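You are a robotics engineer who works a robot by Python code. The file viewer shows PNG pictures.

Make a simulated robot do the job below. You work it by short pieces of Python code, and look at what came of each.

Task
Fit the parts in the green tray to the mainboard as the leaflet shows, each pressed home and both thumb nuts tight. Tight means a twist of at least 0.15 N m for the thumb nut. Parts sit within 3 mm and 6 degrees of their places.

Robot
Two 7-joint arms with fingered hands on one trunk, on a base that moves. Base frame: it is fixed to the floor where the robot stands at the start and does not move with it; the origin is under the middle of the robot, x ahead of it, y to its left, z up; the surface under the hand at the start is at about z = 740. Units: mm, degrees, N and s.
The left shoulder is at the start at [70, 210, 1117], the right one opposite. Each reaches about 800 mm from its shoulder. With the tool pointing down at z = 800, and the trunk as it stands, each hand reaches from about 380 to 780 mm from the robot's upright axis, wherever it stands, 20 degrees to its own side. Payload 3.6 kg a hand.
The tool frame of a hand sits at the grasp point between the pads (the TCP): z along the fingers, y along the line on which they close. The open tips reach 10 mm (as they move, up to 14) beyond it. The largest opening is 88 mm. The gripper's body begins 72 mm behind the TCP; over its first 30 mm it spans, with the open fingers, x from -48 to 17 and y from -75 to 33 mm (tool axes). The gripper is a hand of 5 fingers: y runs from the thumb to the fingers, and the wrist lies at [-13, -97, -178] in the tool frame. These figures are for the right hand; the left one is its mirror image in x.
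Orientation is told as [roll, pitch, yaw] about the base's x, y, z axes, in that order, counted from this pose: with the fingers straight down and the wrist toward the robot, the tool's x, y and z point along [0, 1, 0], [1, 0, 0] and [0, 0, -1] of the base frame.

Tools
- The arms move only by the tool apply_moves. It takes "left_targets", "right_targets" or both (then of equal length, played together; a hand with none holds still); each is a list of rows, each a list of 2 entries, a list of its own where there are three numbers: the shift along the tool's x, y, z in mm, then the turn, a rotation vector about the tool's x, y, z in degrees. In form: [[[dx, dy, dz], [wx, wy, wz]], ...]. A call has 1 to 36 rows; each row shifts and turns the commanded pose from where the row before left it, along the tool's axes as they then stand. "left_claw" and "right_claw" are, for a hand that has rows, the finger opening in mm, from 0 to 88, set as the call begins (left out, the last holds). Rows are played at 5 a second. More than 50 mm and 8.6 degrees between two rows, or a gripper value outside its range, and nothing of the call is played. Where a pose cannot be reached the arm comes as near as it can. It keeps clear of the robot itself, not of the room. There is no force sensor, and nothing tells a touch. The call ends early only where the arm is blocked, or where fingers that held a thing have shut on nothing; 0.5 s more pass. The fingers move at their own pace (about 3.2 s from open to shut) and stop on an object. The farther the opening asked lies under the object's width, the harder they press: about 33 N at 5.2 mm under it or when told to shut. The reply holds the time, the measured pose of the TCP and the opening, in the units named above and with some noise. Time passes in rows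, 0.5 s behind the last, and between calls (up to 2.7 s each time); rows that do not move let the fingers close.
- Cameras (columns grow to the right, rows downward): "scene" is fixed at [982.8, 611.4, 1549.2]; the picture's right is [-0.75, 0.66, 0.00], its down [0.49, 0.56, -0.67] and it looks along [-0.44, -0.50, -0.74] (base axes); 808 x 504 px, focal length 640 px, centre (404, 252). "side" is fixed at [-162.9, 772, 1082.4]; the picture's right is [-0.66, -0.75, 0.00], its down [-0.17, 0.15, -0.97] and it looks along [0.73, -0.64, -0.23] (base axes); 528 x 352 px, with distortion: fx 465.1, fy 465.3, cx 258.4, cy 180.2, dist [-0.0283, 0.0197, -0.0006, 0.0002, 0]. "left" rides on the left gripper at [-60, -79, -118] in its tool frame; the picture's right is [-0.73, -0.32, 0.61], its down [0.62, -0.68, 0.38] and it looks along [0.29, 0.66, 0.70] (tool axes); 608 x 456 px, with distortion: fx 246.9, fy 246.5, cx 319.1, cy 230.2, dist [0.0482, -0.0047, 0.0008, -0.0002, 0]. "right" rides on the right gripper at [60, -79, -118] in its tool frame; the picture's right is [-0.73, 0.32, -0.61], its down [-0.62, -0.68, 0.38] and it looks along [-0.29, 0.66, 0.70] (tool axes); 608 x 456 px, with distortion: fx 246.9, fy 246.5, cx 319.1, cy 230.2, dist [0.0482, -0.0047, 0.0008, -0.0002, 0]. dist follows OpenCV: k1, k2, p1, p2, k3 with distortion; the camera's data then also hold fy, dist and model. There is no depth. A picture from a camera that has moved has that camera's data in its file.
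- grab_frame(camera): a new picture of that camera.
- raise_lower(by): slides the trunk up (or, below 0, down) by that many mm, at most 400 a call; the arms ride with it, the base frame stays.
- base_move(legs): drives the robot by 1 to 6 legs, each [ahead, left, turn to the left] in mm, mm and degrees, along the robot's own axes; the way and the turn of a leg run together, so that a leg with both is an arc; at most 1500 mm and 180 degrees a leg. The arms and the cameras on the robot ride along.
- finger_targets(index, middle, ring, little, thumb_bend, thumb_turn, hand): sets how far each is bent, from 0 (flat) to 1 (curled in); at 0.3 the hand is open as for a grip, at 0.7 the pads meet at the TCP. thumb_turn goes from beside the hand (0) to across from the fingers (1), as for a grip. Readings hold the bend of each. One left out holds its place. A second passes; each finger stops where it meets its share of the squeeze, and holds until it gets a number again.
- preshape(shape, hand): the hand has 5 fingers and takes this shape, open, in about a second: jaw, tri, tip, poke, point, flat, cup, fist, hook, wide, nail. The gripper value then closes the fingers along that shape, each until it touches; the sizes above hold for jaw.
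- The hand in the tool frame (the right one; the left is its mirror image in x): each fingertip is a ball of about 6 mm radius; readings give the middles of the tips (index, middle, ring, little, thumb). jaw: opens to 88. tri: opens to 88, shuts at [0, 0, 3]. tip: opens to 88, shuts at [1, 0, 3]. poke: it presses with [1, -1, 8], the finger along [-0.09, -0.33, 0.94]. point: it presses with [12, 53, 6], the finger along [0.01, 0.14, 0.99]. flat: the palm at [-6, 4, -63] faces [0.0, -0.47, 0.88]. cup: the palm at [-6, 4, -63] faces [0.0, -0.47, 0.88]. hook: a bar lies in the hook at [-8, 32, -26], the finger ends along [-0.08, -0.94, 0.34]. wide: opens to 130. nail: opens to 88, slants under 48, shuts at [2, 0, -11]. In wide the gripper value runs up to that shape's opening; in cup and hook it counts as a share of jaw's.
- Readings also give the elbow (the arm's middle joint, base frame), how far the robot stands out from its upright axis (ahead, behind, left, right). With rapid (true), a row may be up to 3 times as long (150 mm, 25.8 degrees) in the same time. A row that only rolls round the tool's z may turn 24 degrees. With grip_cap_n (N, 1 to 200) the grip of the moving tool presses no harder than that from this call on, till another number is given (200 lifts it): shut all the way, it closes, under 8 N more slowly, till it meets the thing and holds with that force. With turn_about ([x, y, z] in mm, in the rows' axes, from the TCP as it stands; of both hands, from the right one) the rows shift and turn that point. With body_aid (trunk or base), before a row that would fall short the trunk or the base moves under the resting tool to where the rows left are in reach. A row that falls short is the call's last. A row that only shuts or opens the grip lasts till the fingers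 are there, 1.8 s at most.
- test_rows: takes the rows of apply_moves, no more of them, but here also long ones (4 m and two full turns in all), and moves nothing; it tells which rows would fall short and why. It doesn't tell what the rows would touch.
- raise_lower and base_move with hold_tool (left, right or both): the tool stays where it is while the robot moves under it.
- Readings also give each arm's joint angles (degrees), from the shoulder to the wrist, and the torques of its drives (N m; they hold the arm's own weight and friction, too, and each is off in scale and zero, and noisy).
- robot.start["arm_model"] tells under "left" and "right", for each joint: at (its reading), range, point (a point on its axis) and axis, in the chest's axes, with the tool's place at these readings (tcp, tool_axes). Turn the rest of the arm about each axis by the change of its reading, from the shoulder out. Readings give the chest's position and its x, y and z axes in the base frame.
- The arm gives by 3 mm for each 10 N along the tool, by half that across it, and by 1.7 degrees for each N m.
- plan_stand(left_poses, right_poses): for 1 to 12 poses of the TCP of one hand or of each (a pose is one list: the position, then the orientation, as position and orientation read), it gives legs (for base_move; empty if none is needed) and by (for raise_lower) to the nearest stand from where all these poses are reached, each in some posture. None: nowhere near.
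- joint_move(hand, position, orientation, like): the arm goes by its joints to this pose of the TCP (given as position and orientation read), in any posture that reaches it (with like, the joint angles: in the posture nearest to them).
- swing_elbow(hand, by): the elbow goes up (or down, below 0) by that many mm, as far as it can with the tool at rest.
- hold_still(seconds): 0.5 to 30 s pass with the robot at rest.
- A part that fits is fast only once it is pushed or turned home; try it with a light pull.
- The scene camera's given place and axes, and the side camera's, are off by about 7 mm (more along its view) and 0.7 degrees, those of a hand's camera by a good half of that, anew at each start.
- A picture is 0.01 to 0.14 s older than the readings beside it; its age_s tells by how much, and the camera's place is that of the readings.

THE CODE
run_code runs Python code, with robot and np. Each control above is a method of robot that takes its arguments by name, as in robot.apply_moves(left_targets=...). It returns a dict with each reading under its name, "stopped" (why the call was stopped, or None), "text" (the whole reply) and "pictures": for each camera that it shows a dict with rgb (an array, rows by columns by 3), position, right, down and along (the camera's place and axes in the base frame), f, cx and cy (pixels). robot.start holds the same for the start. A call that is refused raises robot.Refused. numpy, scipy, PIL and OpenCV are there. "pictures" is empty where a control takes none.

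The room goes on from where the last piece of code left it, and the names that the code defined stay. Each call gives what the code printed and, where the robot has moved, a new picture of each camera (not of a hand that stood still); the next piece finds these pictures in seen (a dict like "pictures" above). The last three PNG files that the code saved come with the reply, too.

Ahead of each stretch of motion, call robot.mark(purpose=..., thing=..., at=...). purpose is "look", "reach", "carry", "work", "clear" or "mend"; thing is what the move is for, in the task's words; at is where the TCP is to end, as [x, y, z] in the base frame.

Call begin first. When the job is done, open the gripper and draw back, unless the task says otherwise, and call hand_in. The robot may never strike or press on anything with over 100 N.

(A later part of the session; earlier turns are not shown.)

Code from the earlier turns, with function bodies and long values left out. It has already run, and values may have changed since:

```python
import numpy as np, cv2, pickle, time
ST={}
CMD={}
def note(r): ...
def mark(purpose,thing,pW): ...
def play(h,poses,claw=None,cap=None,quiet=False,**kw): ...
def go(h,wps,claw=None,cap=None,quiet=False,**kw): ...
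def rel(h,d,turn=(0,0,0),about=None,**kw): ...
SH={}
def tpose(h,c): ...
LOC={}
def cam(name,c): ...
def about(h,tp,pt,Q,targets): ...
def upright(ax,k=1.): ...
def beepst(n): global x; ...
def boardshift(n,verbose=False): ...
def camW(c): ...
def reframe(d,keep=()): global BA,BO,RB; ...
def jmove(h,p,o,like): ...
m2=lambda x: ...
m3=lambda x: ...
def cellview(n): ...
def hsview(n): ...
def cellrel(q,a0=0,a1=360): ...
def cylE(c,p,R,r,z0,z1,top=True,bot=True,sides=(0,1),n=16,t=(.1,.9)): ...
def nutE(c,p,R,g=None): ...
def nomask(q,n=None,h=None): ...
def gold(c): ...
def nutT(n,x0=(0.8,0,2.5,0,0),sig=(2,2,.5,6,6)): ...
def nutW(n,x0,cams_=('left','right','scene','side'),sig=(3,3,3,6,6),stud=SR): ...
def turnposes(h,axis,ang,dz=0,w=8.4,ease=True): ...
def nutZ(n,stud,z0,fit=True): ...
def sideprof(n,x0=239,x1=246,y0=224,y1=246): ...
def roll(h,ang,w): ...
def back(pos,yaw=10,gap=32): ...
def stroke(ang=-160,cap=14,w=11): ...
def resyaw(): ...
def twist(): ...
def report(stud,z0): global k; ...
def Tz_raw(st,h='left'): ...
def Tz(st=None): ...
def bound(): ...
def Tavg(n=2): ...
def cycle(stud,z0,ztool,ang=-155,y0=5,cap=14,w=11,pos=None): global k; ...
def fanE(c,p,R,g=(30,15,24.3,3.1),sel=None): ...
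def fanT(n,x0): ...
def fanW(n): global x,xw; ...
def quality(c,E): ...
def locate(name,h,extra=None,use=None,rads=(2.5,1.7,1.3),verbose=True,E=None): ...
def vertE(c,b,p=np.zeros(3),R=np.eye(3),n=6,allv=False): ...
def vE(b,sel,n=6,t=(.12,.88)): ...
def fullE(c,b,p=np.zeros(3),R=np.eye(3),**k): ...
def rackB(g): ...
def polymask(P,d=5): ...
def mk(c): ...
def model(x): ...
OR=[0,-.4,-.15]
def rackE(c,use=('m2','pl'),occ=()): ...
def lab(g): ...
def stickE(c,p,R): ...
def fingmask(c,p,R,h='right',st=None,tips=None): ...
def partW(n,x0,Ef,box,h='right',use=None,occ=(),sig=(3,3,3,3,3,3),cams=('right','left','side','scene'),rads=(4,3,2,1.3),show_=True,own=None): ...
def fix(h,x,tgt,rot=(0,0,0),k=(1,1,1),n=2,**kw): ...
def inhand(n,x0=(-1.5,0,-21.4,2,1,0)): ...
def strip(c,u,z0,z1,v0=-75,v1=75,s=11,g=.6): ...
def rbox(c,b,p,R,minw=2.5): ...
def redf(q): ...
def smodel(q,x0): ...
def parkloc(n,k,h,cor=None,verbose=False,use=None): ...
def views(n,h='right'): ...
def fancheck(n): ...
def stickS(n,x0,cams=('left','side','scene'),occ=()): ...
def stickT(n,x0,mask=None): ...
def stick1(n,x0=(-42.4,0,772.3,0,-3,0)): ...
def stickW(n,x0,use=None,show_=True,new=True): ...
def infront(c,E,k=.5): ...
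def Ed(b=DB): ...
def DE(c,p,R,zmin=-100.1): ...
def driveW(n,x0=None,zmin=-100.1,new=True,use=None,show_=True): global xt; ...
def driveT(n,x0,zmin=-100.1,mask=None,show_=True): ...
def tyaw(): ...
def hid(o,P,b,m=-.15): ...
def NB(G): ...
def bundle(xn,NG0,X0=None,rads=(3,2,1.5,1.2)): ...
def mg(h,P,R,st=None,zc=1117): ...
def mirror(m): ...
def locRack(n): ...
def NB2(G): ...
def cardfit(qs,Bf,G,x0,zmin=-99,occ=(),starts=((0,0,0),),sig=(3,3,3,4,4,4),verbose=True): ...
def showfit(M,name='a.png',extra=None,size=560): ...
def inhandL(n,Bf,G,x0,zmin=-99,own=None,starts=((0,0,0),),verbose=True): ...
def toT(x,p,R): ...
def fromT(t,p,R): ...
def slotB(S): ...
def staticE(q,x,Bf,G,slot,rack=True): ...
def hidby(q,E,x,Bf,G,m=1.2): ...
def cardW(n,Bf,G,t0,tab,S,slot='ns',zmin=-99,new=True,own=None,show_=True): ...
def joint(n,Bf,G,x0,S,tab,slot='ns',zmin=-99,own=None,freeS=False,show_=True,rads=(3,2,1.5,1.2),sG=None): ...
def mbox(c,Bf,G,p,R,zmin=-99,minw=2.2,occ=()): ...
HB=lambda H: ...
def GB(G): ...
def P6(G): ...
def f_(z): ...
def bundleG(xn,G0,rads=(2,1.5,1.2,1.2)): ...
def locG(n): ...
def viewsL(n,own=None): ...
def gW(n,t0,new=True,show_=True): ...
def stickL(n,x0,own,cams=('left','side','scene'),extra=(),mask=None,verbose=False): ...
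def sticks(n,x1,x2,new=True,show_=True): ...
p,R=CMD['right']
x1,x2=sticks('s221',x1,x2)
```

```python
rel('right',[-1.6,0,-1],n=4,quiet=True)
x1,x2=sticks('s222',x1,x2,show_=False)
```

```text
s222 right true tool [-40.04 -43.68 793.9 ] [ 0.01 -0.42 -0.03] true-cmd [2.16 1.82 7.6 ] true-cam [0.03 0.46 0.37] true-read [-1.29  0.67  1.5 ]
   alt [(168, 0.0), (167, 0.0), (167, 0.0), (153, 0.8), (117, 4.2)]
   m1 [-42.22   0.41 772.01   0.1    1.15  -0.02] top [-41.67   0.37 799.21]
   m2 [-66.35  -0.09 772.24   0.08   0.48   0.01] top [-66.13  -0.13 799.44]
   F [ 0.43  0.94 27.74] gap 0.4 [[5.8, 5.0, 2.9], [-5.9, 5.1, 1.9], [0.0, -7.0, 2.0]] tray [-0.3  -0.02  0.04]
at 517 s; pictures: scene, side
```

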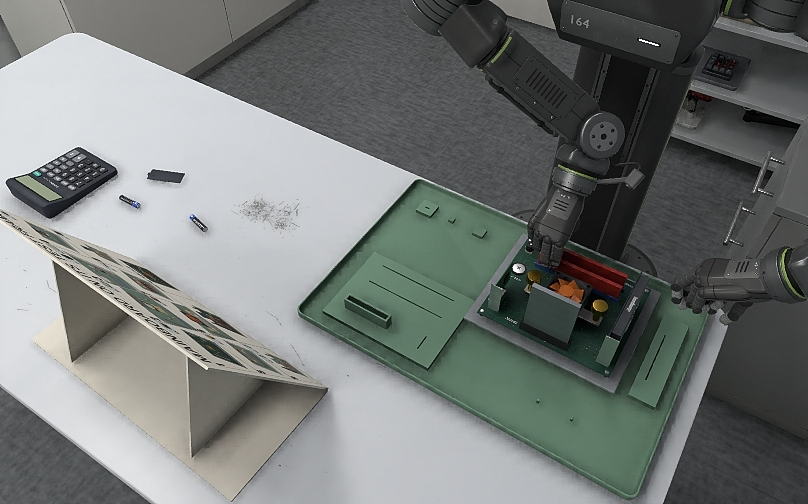

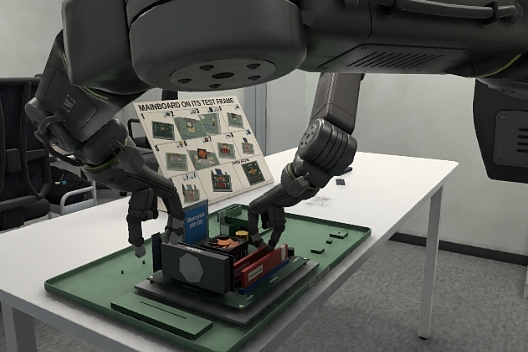

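```python
rel('right',[-1.1,0,-1],n=3,quiet=True)
x1,x2=sticks('s223',x1,x2,show_=False)
d=tpose('right',LOC['s223','right'])[0][2]-CMD['right'][0][2]
p,R=CMD['right']
play('right',[(p+[0,0,3],R),(p+[0,0,6.5],R),(p+[0,0,d+1.4+1.3],R),(p+[0,0,d+1.4+1.3+2],R)],quiet=True)
x1,x2=sticks('s224',x1,x2)
```

```text
s223 right true tool [-40.7  -43.7  793.83] [ 0.01 -0.52 -0.05] true-cmd [2.6  1.8  8.53] true-cam [0.31 1.23 0.37] true-read [-1.44  0.6   1.53]
   alt [(167, 0.0), (167, 0.0), (167, 0.0), (156, 0.8), (118, 3.6)]
   m1 [-42.31   0.36 772.03   0.13  -0.21  -0.03] top [-42.41   0.29 799.23]
   m2 [-66.37  -0.05 772.3   -0.02   0.45   0.  ] top [-66.16  -0.04 799.5 ]
   F [ 3.74 -0.21 27.33] gap 0.4 [[5.8, 5.0, 2.9], [-6.2, 5.0, 3.3], [0.0, -7.0, 2.0]] tray [-0.31 -0.02  0.05]
s224 right true tool [-41.8  -44.21 796.13] [-0.29 -0.25 -0.09] true-cmd [ 1.5   1.29 -2.4 ] true-cam [-0.37  0.73  0.36] true-read [-0.44  1.56  1.73]
   alt [(167, 0.0), (167, 0.0), (167, 0.0), (167, 0.1), (121, 2.1)]
   m1 [-42.36   0.34 772.09   0.08  -2.04  -0.  ] top [-43.33   0.3  799.28]
   m2 [-66.41  -0.09 772.38  -0.02   0.44   0.03] top [-66.2   -0.09 799.58]
   F [ 5.86  2.64 -7.13] gap 0.0 [[7.5, 5.0, 3.9], [-6.2, 5.0, 3.3], [0.0, -7.0, 2.0]] tray [-0.33 -0.06  0.05]
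at 519 s; pictures: scene, side, a.png
```

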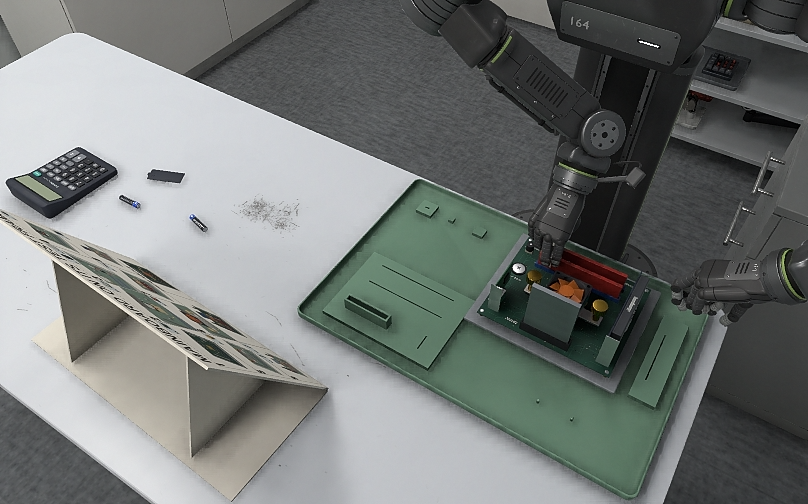

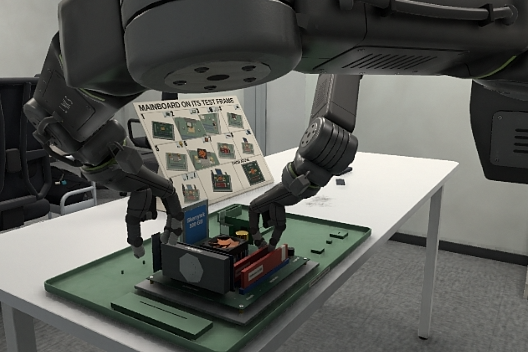

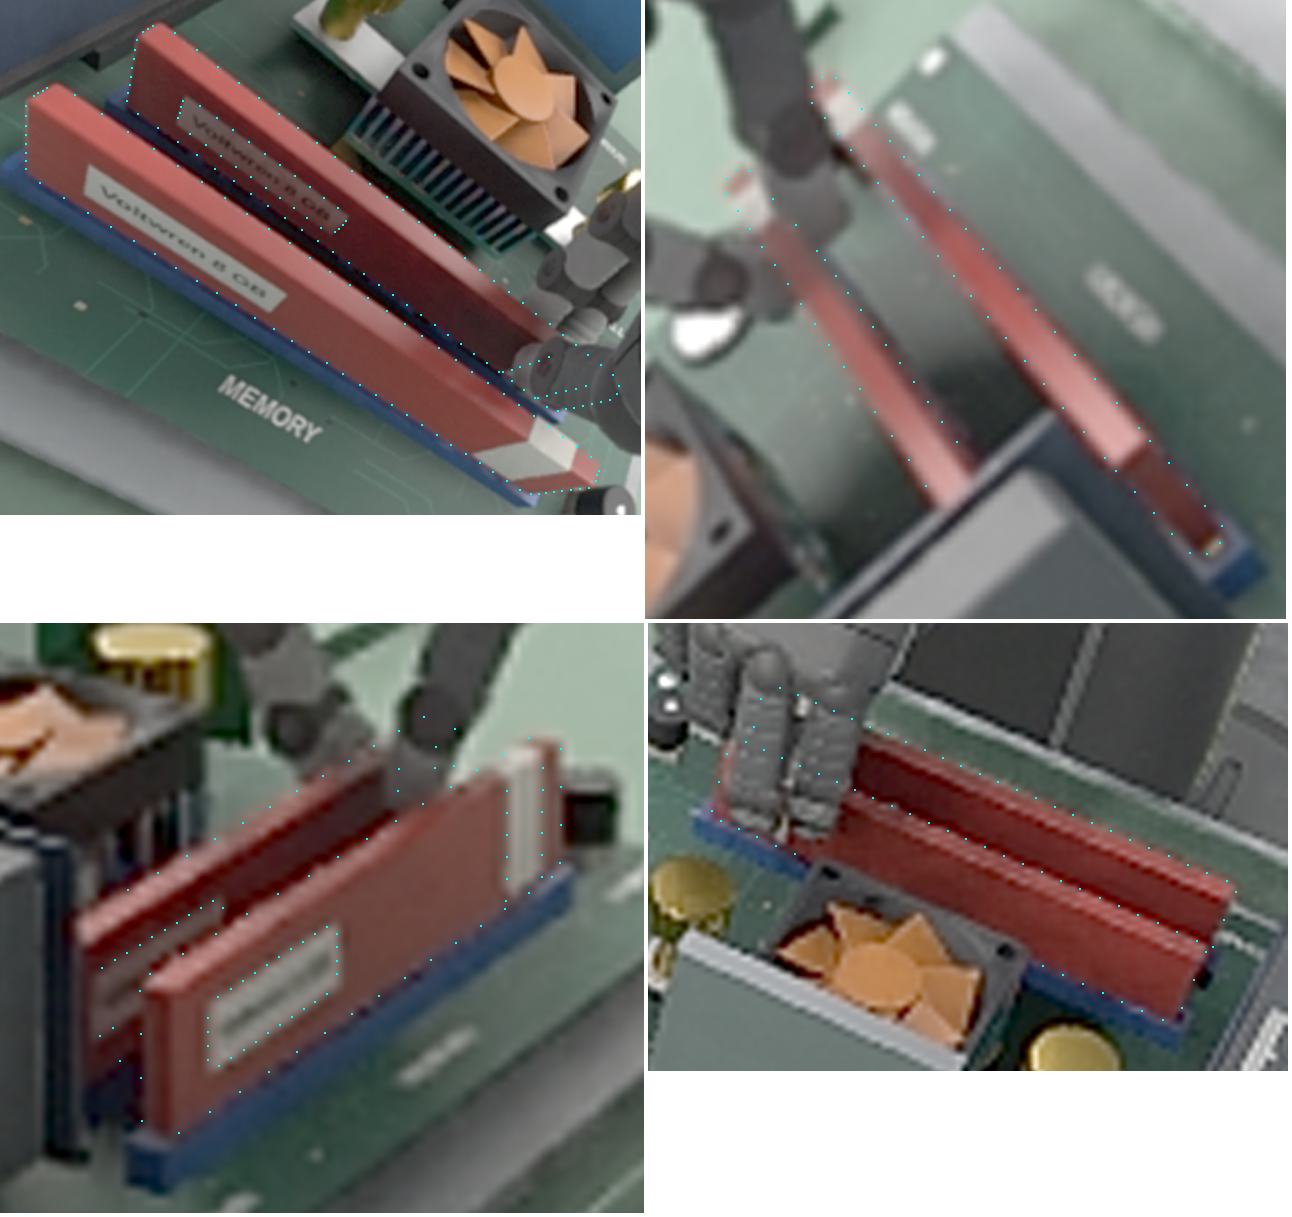

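```python
for n in SH:
    if n[0]=='s' and n[1:].isdigit() and (int(n[1:])<=38 or 98<=int(n[1:])<=111) and 'cmd' in SH[n]:
        st=SH[n]['st']; s_=''
        for h in ('right','left'):
            if h in SH[n]['cmd'] and h in SH[n]:
                cm=SH[n]['cmd'][h][0]
                if abs(cm[0])<100 and abs(cm[1])<110 and cm[2]<830:
                    tp=tpose(h,cam(n,h))[0]; s_+=f" {h} {'L' if (n,h) in LOC else ' '} gap {st[h+'_finger_gap']} cmd {np.round(cm,1)} true {np.round(tp,1)} dz {tp[2]-cm[2]:.1f}"
        if s_: print(n,st['t'],s_)
```

```text
s8 17.3  right L gap 31.9 cmd [ 15.   0. 780.] true [ 13.6   0.4 778.5] dz -1.5
s9 19.0  right L gap 31.9 cmd [ 16.   -0.1 767.2] true [ 15.7   0.4 766.8] dz -0.4
s10 20.0  right L gap 32.1 cmd [ 16.   -0.3 762.5] true [ 15.8  -0.1 764.2] dz 1.7
s11 22.9  right L gap 43.5 cmd [ 16.   -0.3 774.5] true [ 15.7  -0.8 775.8] dz 1.2
s12 25.8  right L gap 13.0 cmd [ 15.3  -1.  760.5] true [ 16.    0.4 764.9] dz 4.4
s17 38.6  right L gap 4.2 cmd [-62.5 -90.3 795. ] true [-62.4 -90.7 796.1] dz 1.1
s18 40.0  right L gap 4.1 cmd [-64.3 -89.9 784.2] true [-63.6 -89.7 784.8] dz 0.6
s19 41.4  right L gap 2.6 cmd [-65.  -89.8 778.2] true [-70.3 -91.8 778.3] dz 0.1
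s20 43.3  right L gap 0.0 cmd [-69.  -91.2 798.2] true [-70.8 -91.4 797.2] dz -1.1
s21 45.2  right L gap 0.0 cmd [-61.3 -90.2 786. ] true [-61.6 -89.  790.8] dz 4.8
s27 65.6  left L gap 14.4 cmd [-17.2 -87.5 771. ] true [-17.5 -86.7 769.7] dz -1.3
s28 66.7  left L gap 14.4 cmd [-14.9 -88.3 763.4] true [-15.2 -87.6 762.6] dz -0.8
s29 67.4  left L gap 14.7 cmd [-15.6 -88.4 760.5] true [-15.7 -87.2 760.7] dz 0.2
s30 69.9  left L gap 24.0 cmd [-15.6 -88.4 771.5] true [-15.9 -88.2 769.4] dz -2.1
s31 72.3  left L gap 0.0 cmd [-16.9 -87.4 756. ] true [-17.2 -88.5 759.6] dz 3.6
s36 83.6  left L gap 53.6 cmd [ 10.9  -0.2 802. ] true [ 12.3   0.5 801.2] dz -0.8
s37 85.6  left L gap 53.6 cmd [ 10.1   0.1 789.5] true [ 10.9   1.3 788.7] dz -0.8
s38 86.5  left L gap 53.8 cmd [ 10.1  -0.4 784.5] true [ 10.6   0.5 787.9] dz 3.4
s103 330.9  right L gap 50.1 cmd [ 15.5  -0.5 817. ] true [ 15.4   1.2 816. ] dz -1.0
s104 332.3  right L gap 50.0 cmd [ 15.    0.4 807.7] true [ 15.2   2.  809.2] dz 1.5
s105 333.3  right L gap 51.0 cmd [ 15.    1.  803.7] true [ 15.5   2.6 808.4] dz 4.7
s106 335.0  right L gap 51.1 cmd [ 15.2  -1.6 804.7] true [ 15.5  -0.2 804.6] dz -0.1
s107 336.0  right L gap 50.9 cmd [ 15.2  -1.6 799.2] true [ 15.5   0.  802.7] dz 3.5
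s108 336.6  right L gap 49.8 cmd [ 15.2  -1.6 796.2] true [ 15.5  -0.1 802.2] dz 6.0
s109 337.4  right L gap 49.2 cmd [ 15.2  -1.6 804.4] true [ 15.7  -0.4 803.3] dz -1.1
s110 337.8  right L gap 49.3 cmd [ 15.2  -1.6 806. ] true [ 15.6  -0.5 803.5] dz -2.5
at 519 s; pictures: none, as the robot has not moved
```

```python
p,R=CMD['right']; print(p)
play('right',[(np.array([p[0],p[1],z_]),R) for z_ in (797,794,790,786.5,783.5,781,780)],claw=0,cap=200,quiet=True)
x1,x2=sticks('s225',x1,x2)
```

```text
[-43.3  -45.5  798.53]
s225 right true tool [-41.57 -43.58 793.08] [-0.03 -0.86 -0.07] true-cmd [ 1.73  1.92 13.08] true-cam [0.07 1.38 1.1 ] true-read [-1.23  1.55  2.18]
   alt [(166, 0.0), (166, 0.0), (166, 0.0), (151, 1.5), (111, 1.8)]
   m1 [-42.34   0.42 772.01   0.22  -0.31   0.01] top [-42.49   0.31 799.21]
   m2 [-66.38   0.05 772.28   0.     0.45  -0.  ] top [-66.17   0.05 799.48]
   F [ 2.95  0.23 44.89] gap 0.3 [[7.5, 5.0, 3.9], [-6.5, 4.3, 1.3], [-1.1, -6.1, -0.1]] tray [-0.33 -0.01  0.04]
at 520 s; pictures: scene, right, side, a.png
```

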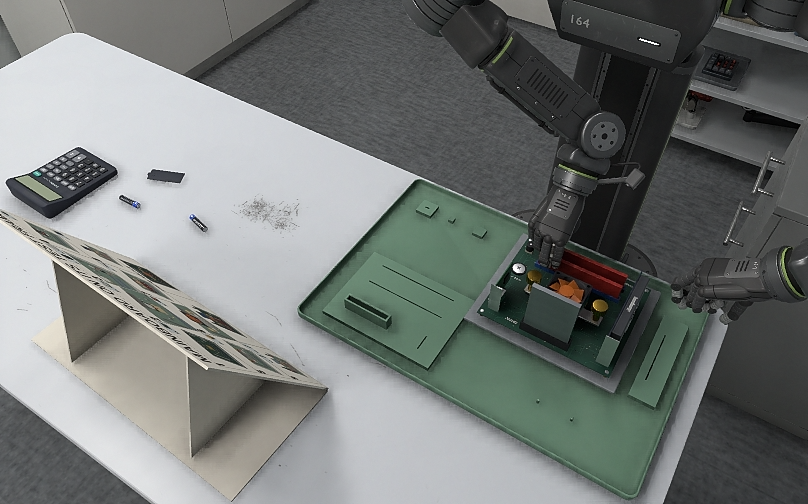

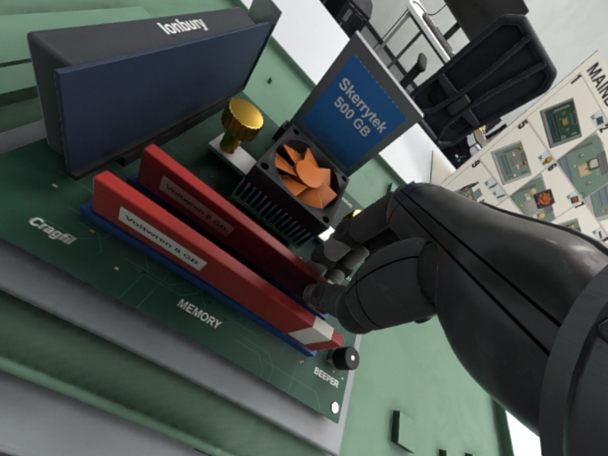

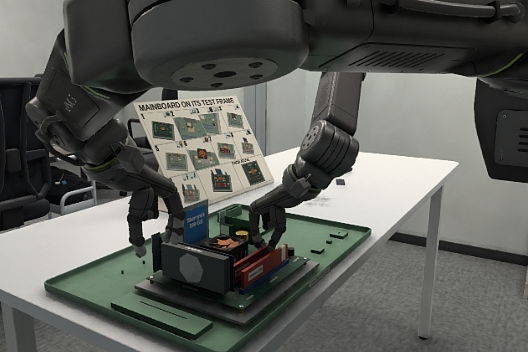

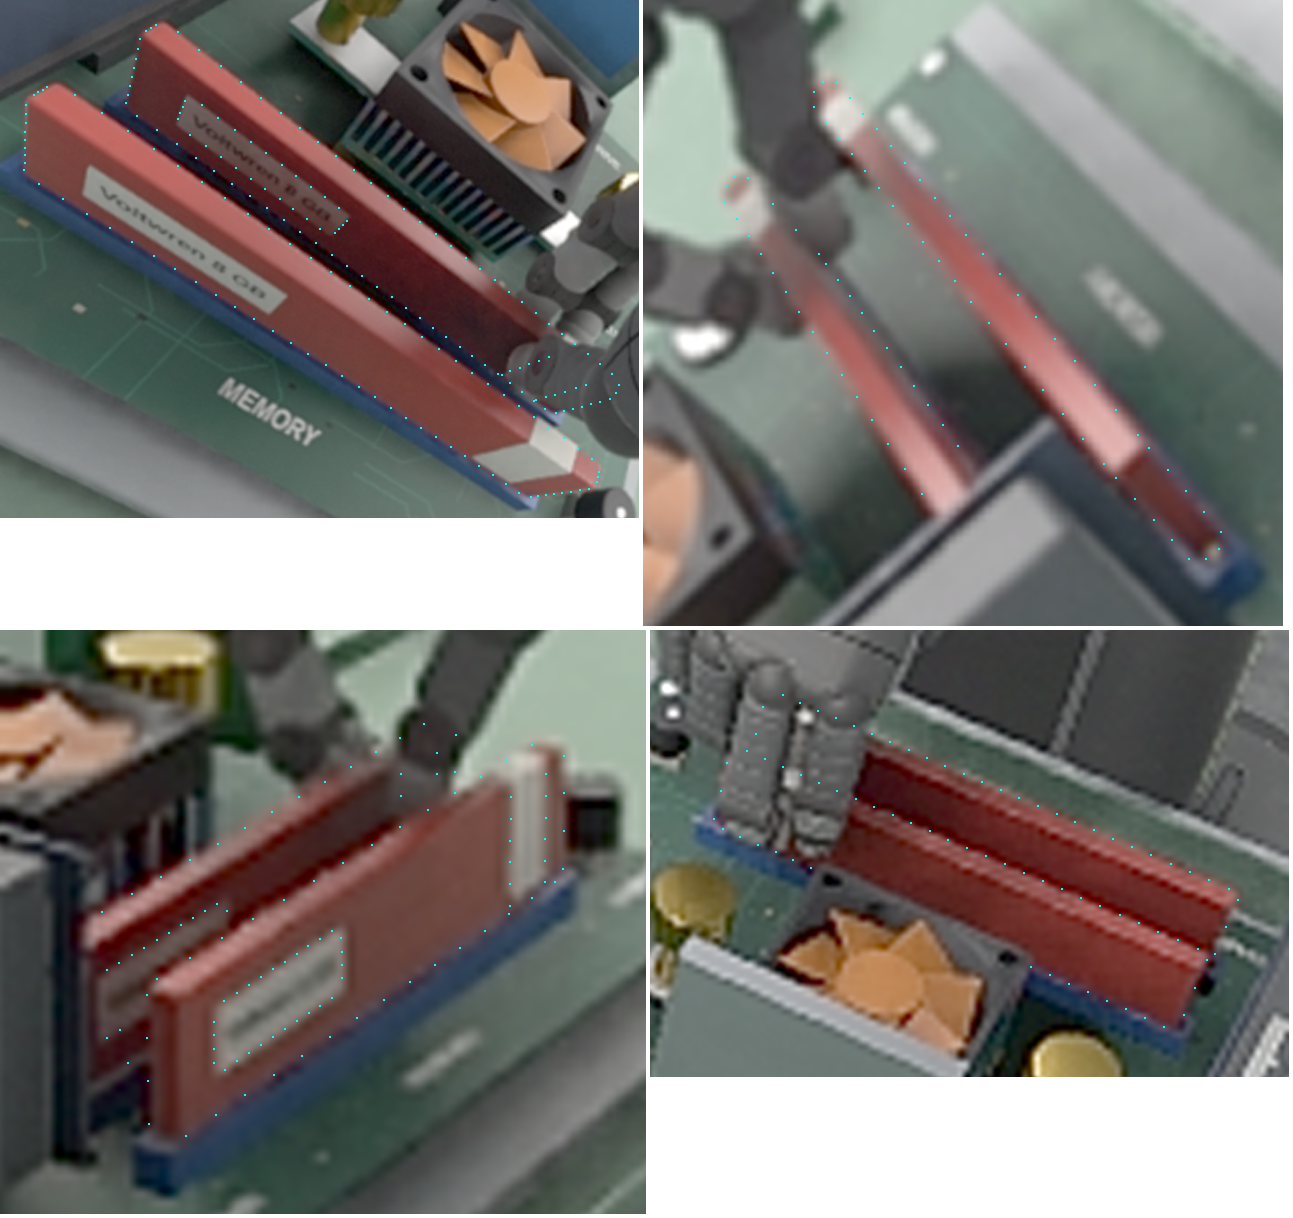

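```python
p,R=CMD['right']
play('right',[(np.array([p[0],p[1],z_]),R) for z_ in (784,789,794,798)],quiet=True)
x1,x2=sticks('s226',x1,x2)
```

```text
s226 right true tool [-41.49 -43.78 795.29] [-0.26 -0.27 -0.09] true-cmd [ 1.81  1.72 -2.71] true-cam [-0.39  1.91 -0.83] true-read [-0.59  1.82  0.79]
   alt [(168, 0.0), (168, 0.0), (168, 0.0), (157, 0.7), (127, 3.3)]
   m1 [-42.31   0.37 772.02   0.17  -0.38  -0.01] top [-42.49   0.29 799.21]
   m2 [-66.39   0.01 772.3    0.03   0.34   0.05] top [-66.22  -0.01 799.5 ]
   F [ 2.25  0.77 -2.31] gap 0.1 [[7.5, 5.0, 3.9], [-7.8, 5.1, 2.6], [-0.9, -7.3, 1.4]] tray [-0.34 -0.01  0.04]
at 521 s; pictures: scene, side, a.png
```

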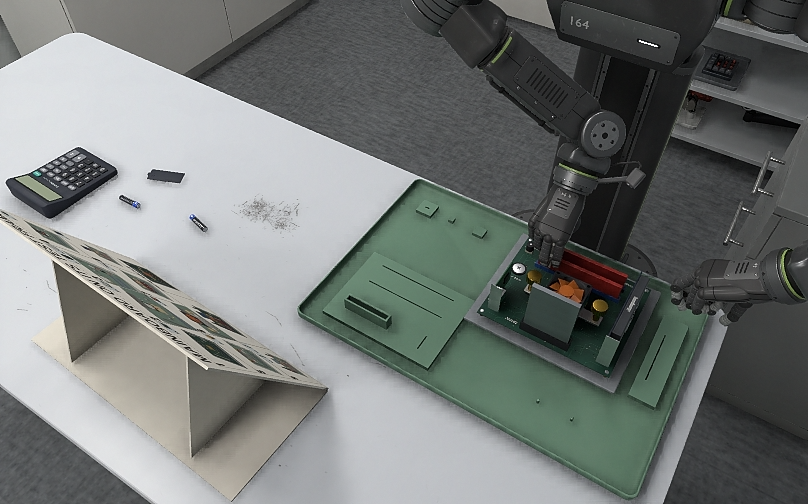

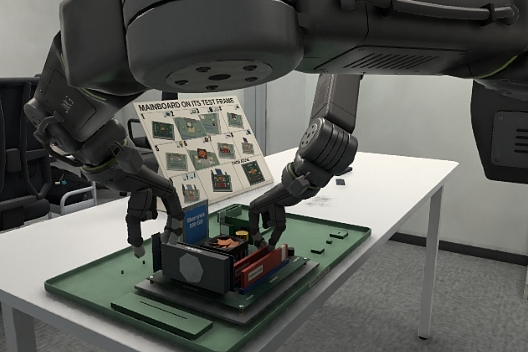

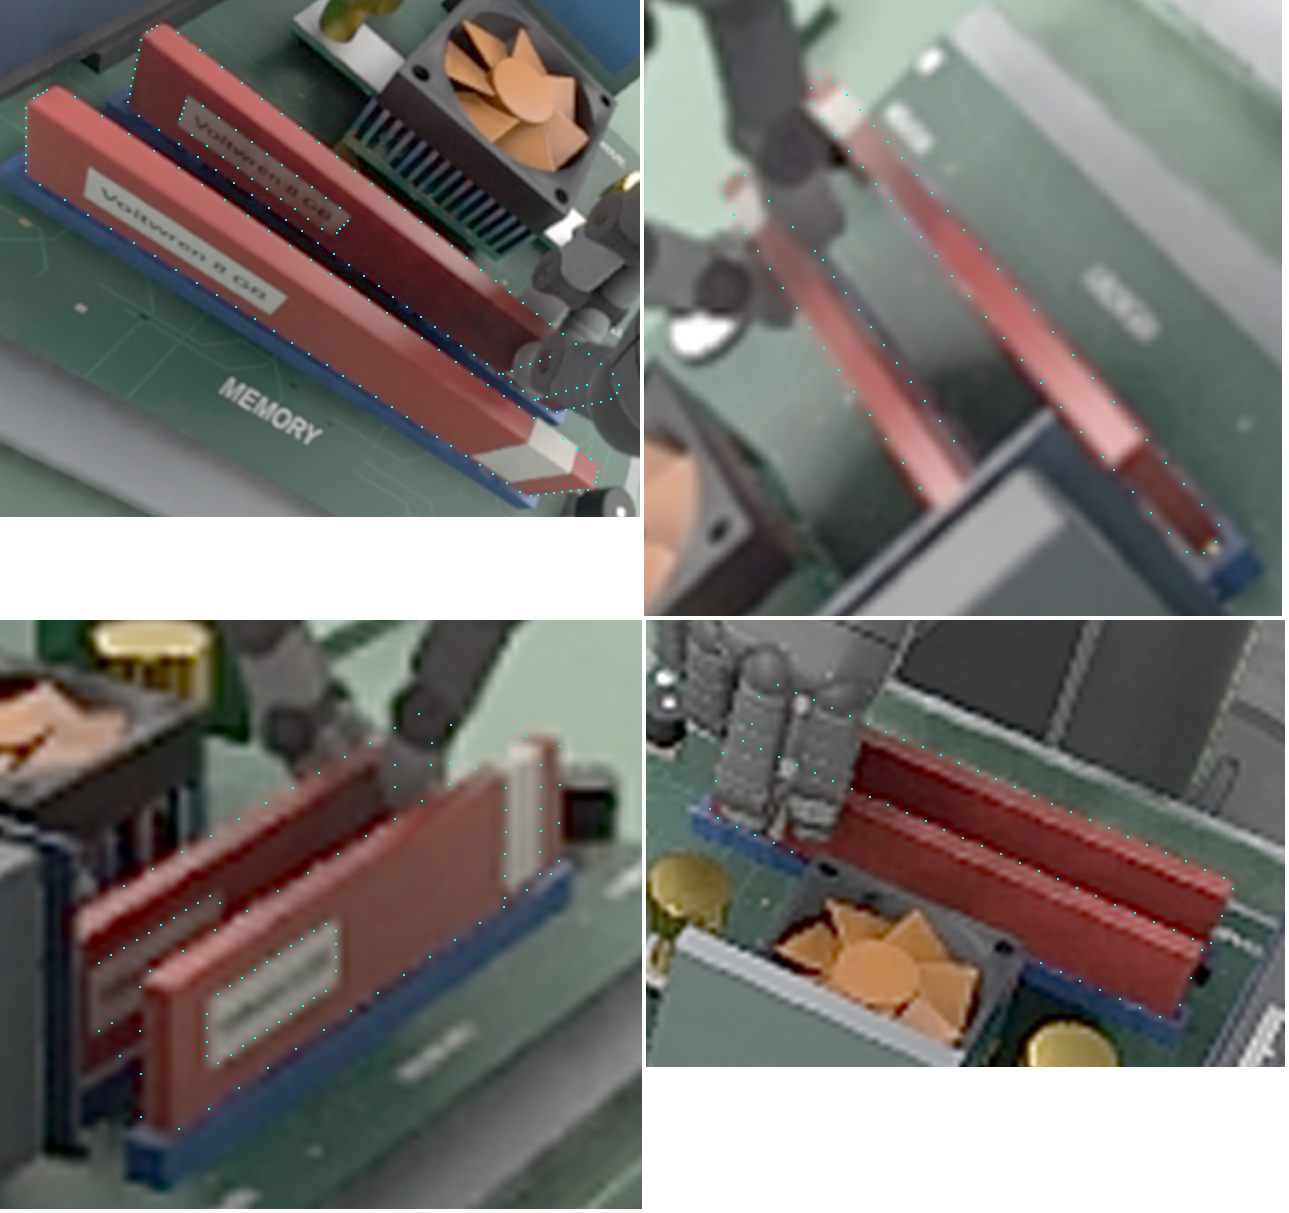

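```python
rel('right',[4.2,0,.8],n=3,quiet=True)
x1,x2=sticks('s227',x1,x2,show_=False)
```

```text
s227 right true tool [-40.03 -43.65 795.8 ] [-0.26 -0.03  0.02] true-cmd [-0.93  1.85 -3.  ] true-cam [-0.55  1.32  0.08] true-read [-0.57  1.33 -0.5 ]
   alt [(167, 0.0), (167, 0.0), (167, 0.0), (165, 0.2), (164, 0.2)]
   m1 [-42.19   0.38 772.07   0.09   2.     0.02] top [-41.24   0.34 799.25]
   m2 [-66.42  -0.1  772.39  -0.03   0.42   0.  ] top [-66.22  -0.09 799.59]
   F [-4.49 -1.55 -7.15] gap 0.0 [[7.5, 5.0, 3.9], [-7.8, 5.1, 2.6], [-0.9, -7.3, 1.4]] tray [-0.24 -0.02  0.04]
at 522 s; pictures: scene, side
```

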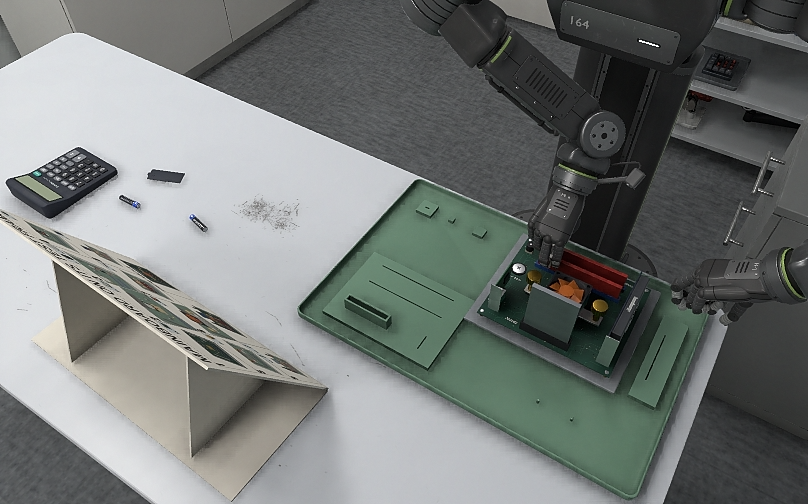

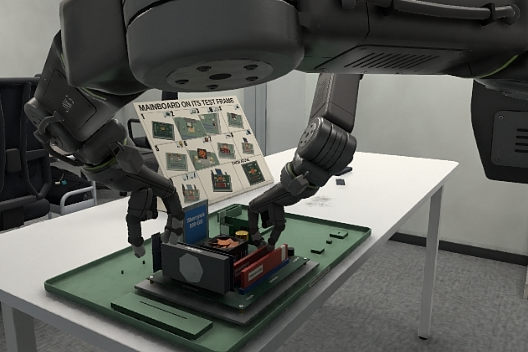

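```python
p,R=CMD['right']
play('right',[(np.array([-41,p[1],797]),R),(np.array([-42.6,p[1],796.3]),R)],claw=0,cap=10,quiet=True)
mark('clear','memory stick',[-50,-30,826])
play('right',[(np.array([-42.3,p[1],796.3]),R),(np.array([-41,p[1],797]),R)],claw=13)
assert ST['right_finger_gap']>8
go('right',[([-41,-45,815],OR),([-58,-20,826],OR)],n=4,quiet=True)
mark('reach','memory stick',[-66,-6,796.5])
note(robot.preshape(shape='tip',hand='right'))
go('right',[([-68.5,-8,822],OR),([-68.5,-8,813],OR)],claw=13,n=7)
x1,x2=sticks('s228',x1*[1,1,1,1,0,1],x2)
```

```text
t=525.2 right p=[-42.31 -45.56 795.63] o=[-0.03  0.    0.29] gap=12.7 stop=None meas-cmd=[-1.31 -0.06 -1.37] drot=[-0.03  0.4   0.44]
   q [97.6, -0.9, -124.1, 108.0, -130.6, 72.0, -55.4] tau [18.17, -0.55, 6.79, 0.1, -0.36, 0.19, 0.24]
   tips [[7.8, 13.1, 3.2], [-6.7, 12.2, 2.6], [-21.3, -4.8, -47.3], [-30.3, -6.8, -51.9], [0.4, -13.9, 3.2]] bend [0.63, 0.64, 0.96, 0.96, 0.63, 1.0]
t=529.6 right p=[-67.92  -6.32 812.4 ] o=[-0.09 -0.08  0.2 ] gap=13.3 stop=None meas-cmd=[ 0.58  1.68 -0.6 ] drot=[-0.09  0.32  0.35]
   q [92.7, -4.5, -116.1, 106.6, -129.9, 81.3, -57.9] tau [17.01, -1.13, 7.18, -1.24, -0.8, 0.25, 0.14]
   tips [[-0.1, 12.2, 3.2], [-7.7, -3.0, -40.6], [-21.2, -5.9, -46.9], [-30.8, -7.3, -51.7], [0.0, -12.1, 1.4]] bend [0.64, 0.93, 0.95, 0.96, 0.64, 1.0]
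s228 right true tool [-67.6   -5.85 811.85] [-0.26 -0.39 -0.09] true-cmd [ 0.9   2.15 -1.15] true-cam [ 0.32  0.46 -0.54] true-read [-0.31  1.3   0.15]
   alt [(188, 0.0), (188, 0.6), (188, 0.6), (187, 0.6), (108, 3.3)]
   m1 [-42.67   0.28 772.08   0.09  -0.96   0.03] top [-43.13   0.23 799.28]
   m2 [-66.5    0.01 772.19   0.12  -3.25   0.09] top [-68.04  -0.04 799.35]
   F [ 0.08 -0.42  0.81] gap 13.3 [[-0.1, 12.2, 3.2], [-7.7, -3.0, -40.6], [0.0, -12.1, 1.4]] tray [-0.21 -0.01  0.03]
at 530 s; pictures: scene, right, side, a.png
```

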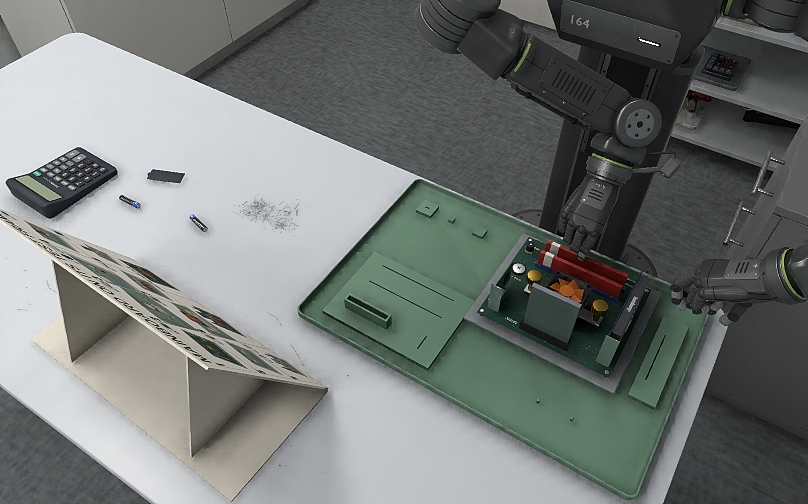

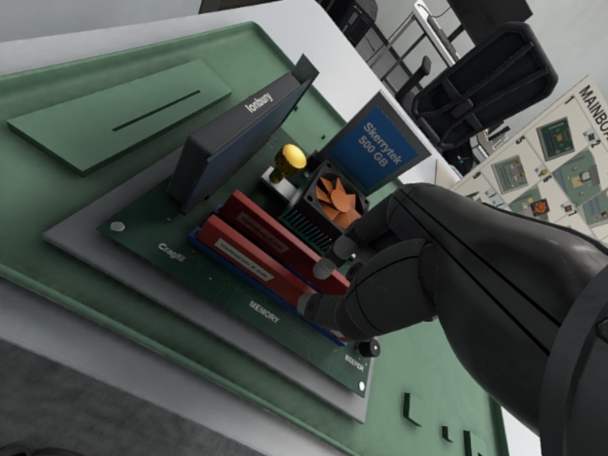

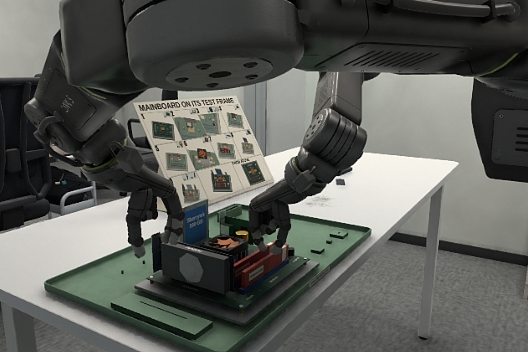

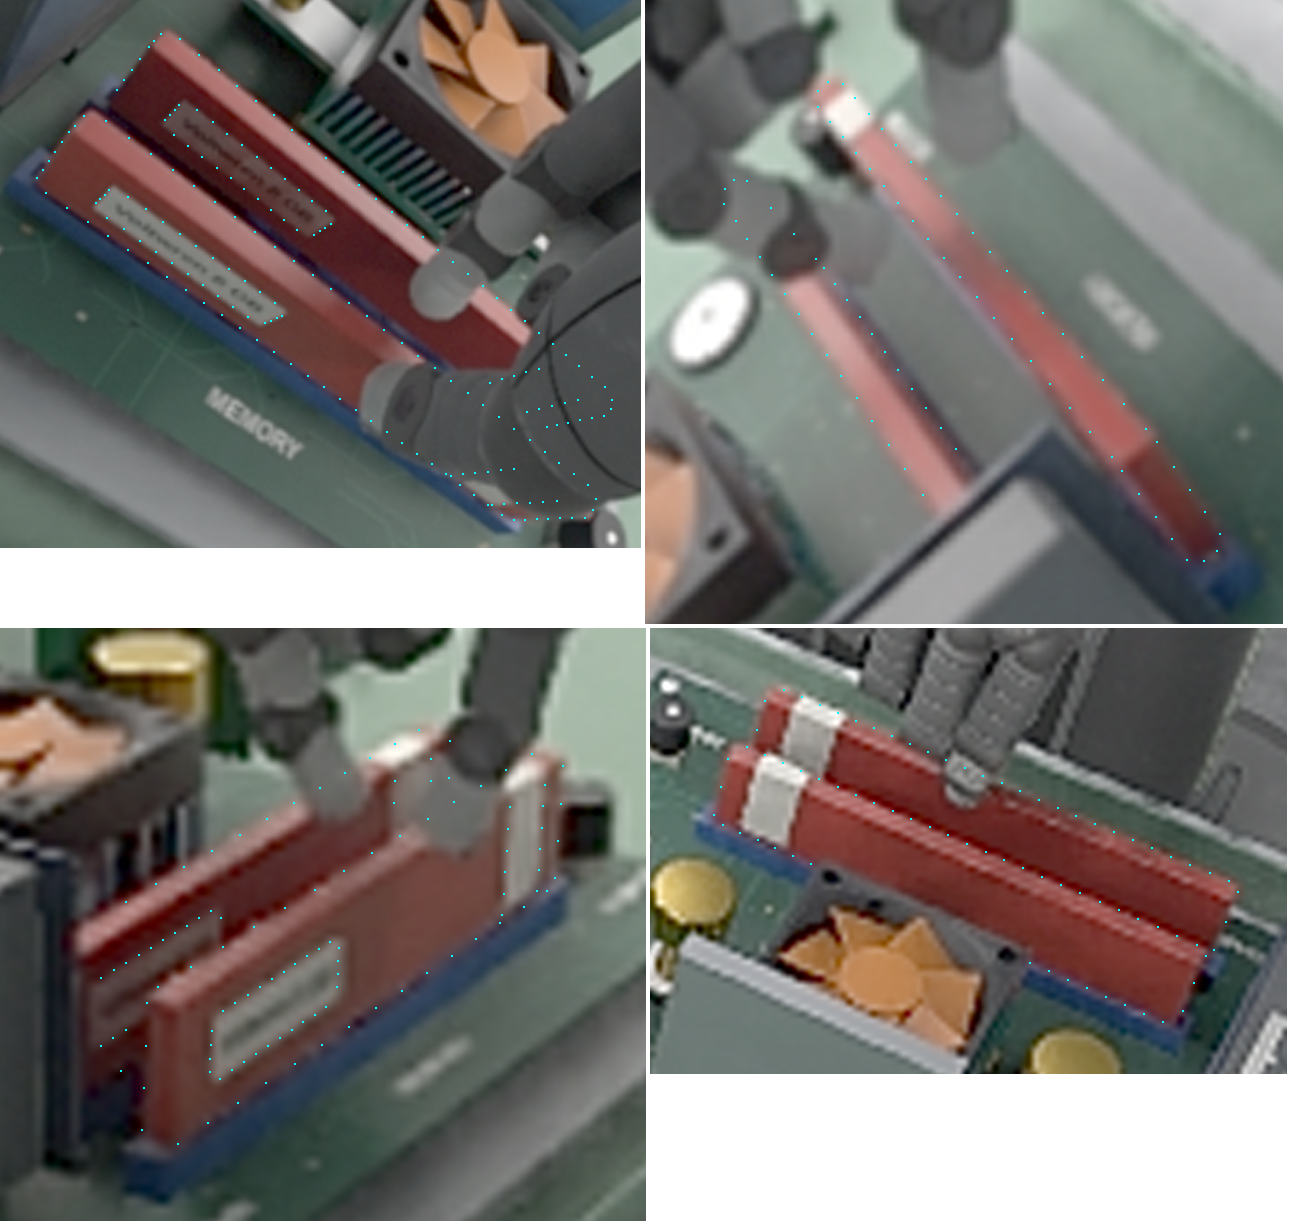

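```python
OP=[0,-2.5,-.15]
go('right',[([-71,-9,809],OP),([-71,-9.5,797.5],OP)],n=4)
x1,x2=sticks('s229',x1,x2); ref=dict(ST)
```

```text
t=530.8 right p=[-71.15  -8.71 797.31] o=[ 0.02 -2.13  0.24] gap=13.3 stop=None meas-cmd=[-0.15  0.79 -0.19] drot=[0.02 0.37 0.39]
   q [92.4, -6.5, -120.0, 106.4, -132.9, 80.6, -53.5] tau [17.06, -1.38, 6.63, 0.33, -0.77, 0.48, 0.23]
s229 right true tool [-69.87  -7.7  796.6 ] [-0.16 -2.36  0.  ] true-cmd [ 1.13  1.8  -0.9 ] true-cam [ 1.28  1.01 -0.71] true-read [-1.03  1.5   1.1 ]
   alt [(181, 0.0), (181, 0.0), (181, 0.0), (180, 0.0), (180, 0.1)]
   m1 [-43.12   0.13 772.04   0.09   0.03   0.03] top [-43.11   0.09 799.24]
   m2 [-66.7   -0.24 772.46  -0.15  -3.15   0.06] top [-68.2   -0.17 799.62]
   F [ 1.72  1.05 -0.74] gap 13.3 [[-0.1, 12.2, 3.2], [-7.7, -3.0, -40.6], [0.2, -13.1, 2.4]] tray [-0.24 -0.02  0.03]
at 531 s; pictures: scene, right, side, a.png
```

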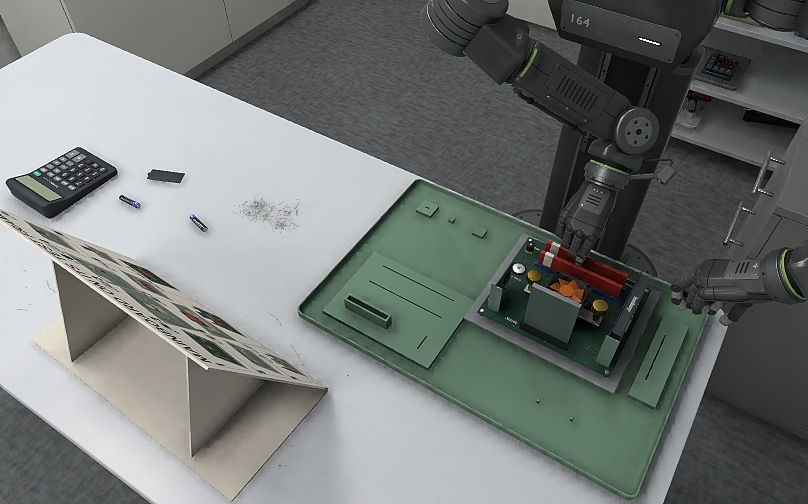

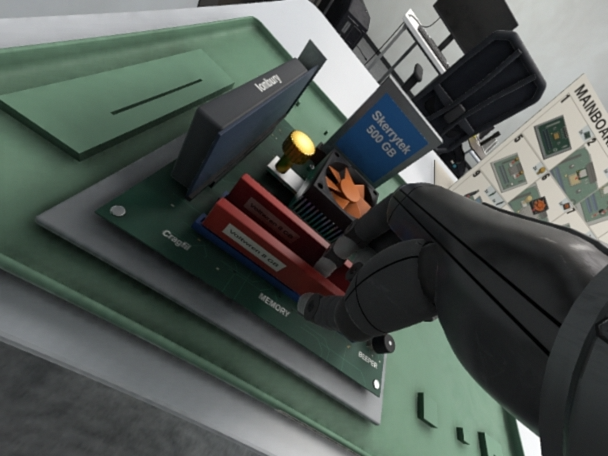

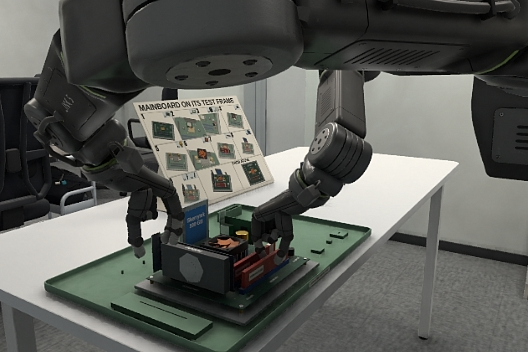

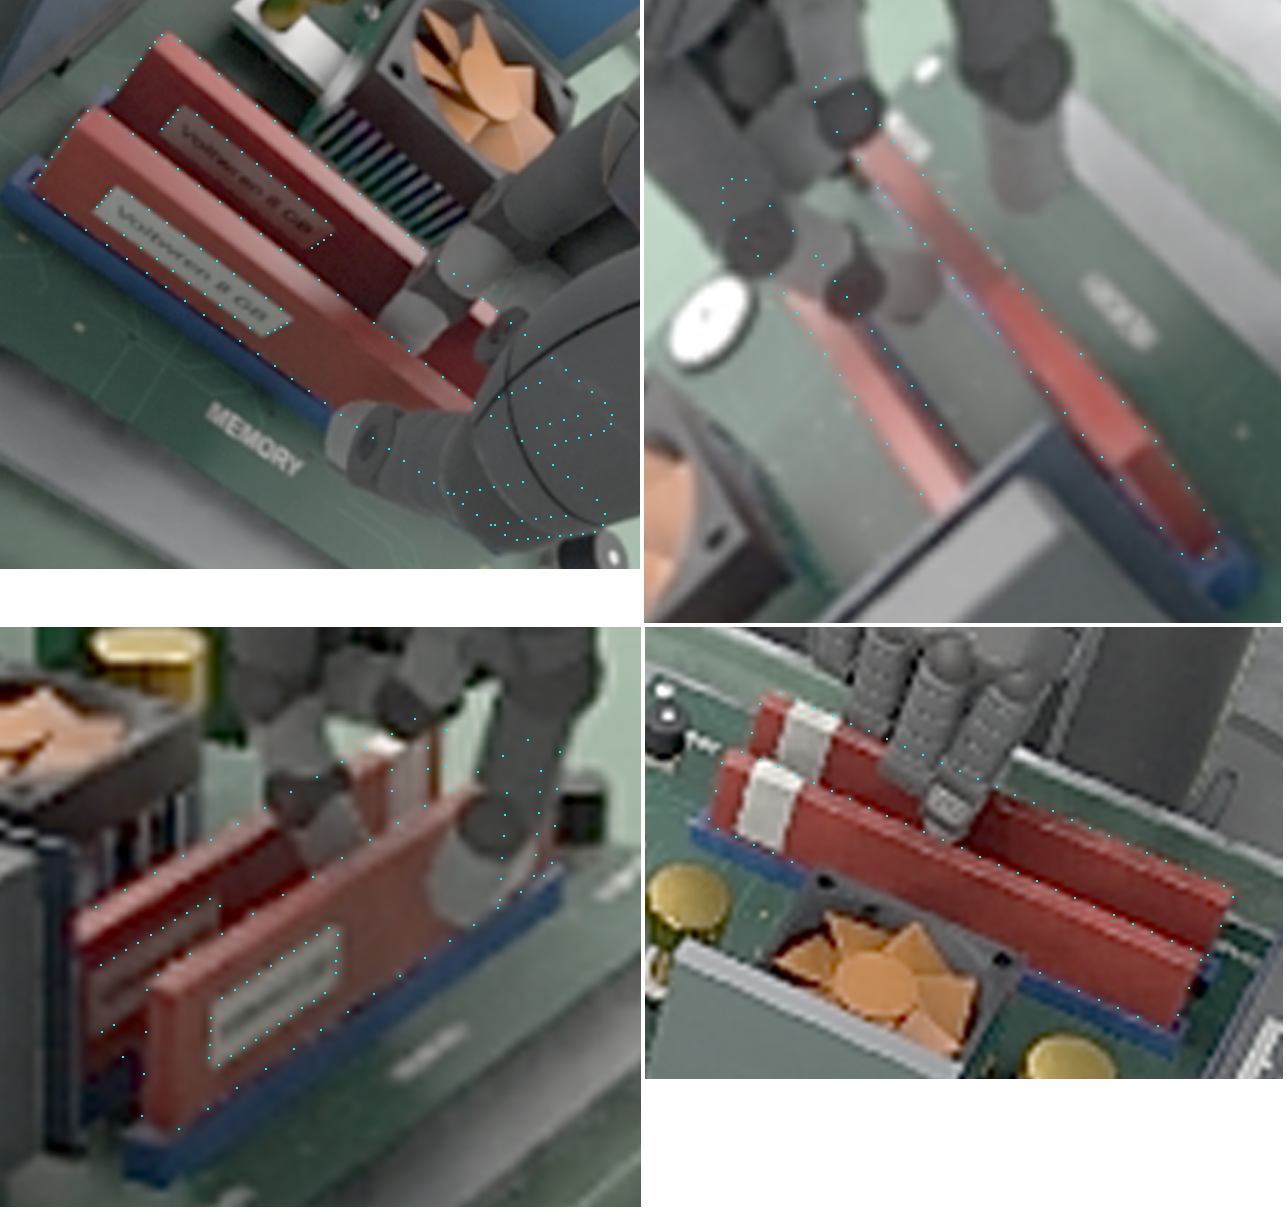

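```python
mark('work','memory stick',[-65.5,-7.5,795])
p,R=CMD['right']
play('right',[(p+d,R) for d in ([1.5,0,-.3],[3.5,0,-.6],[5,0,-.8],[5.5,0,-.8])],claw=0,cap=18,quiet=True)
x1,x2=sticks('s230',x1,x2*[1,1,1,1,.3,1])
```

```text
s230 right true tool [-65.11  -8.19 795.09] [-0.1  -2.4  -0.09] true-cmd [ 0.39  1.31 -1.61] true-cam [0.79 1.51 0.51] true-read [-0.66  0.32 -0.21]
   alt [(191, 0.0), (190, 0.0), (190, 0.0), (190, 0.0), (190, 0.0)]
   m1 [-43.33   0.2  772.11   0.11   0.91  -0.01] top [-42.9    0.15 799.31]
   m2 [-66.12  -0.08 772.19   0.14   1.89   0.15] top [-65.22  -0.15 799.38]
   F [-2.61 -1.2   0.97] gap 2.2 [[1.1, 5.6, 3.1], [-7.1, -2.8, -43.5], [-0.4, -5.8, 1.6]] tray [-0.3  -0.02  0.04]
at 532 s; pictures: scene, right, side, a.png
```

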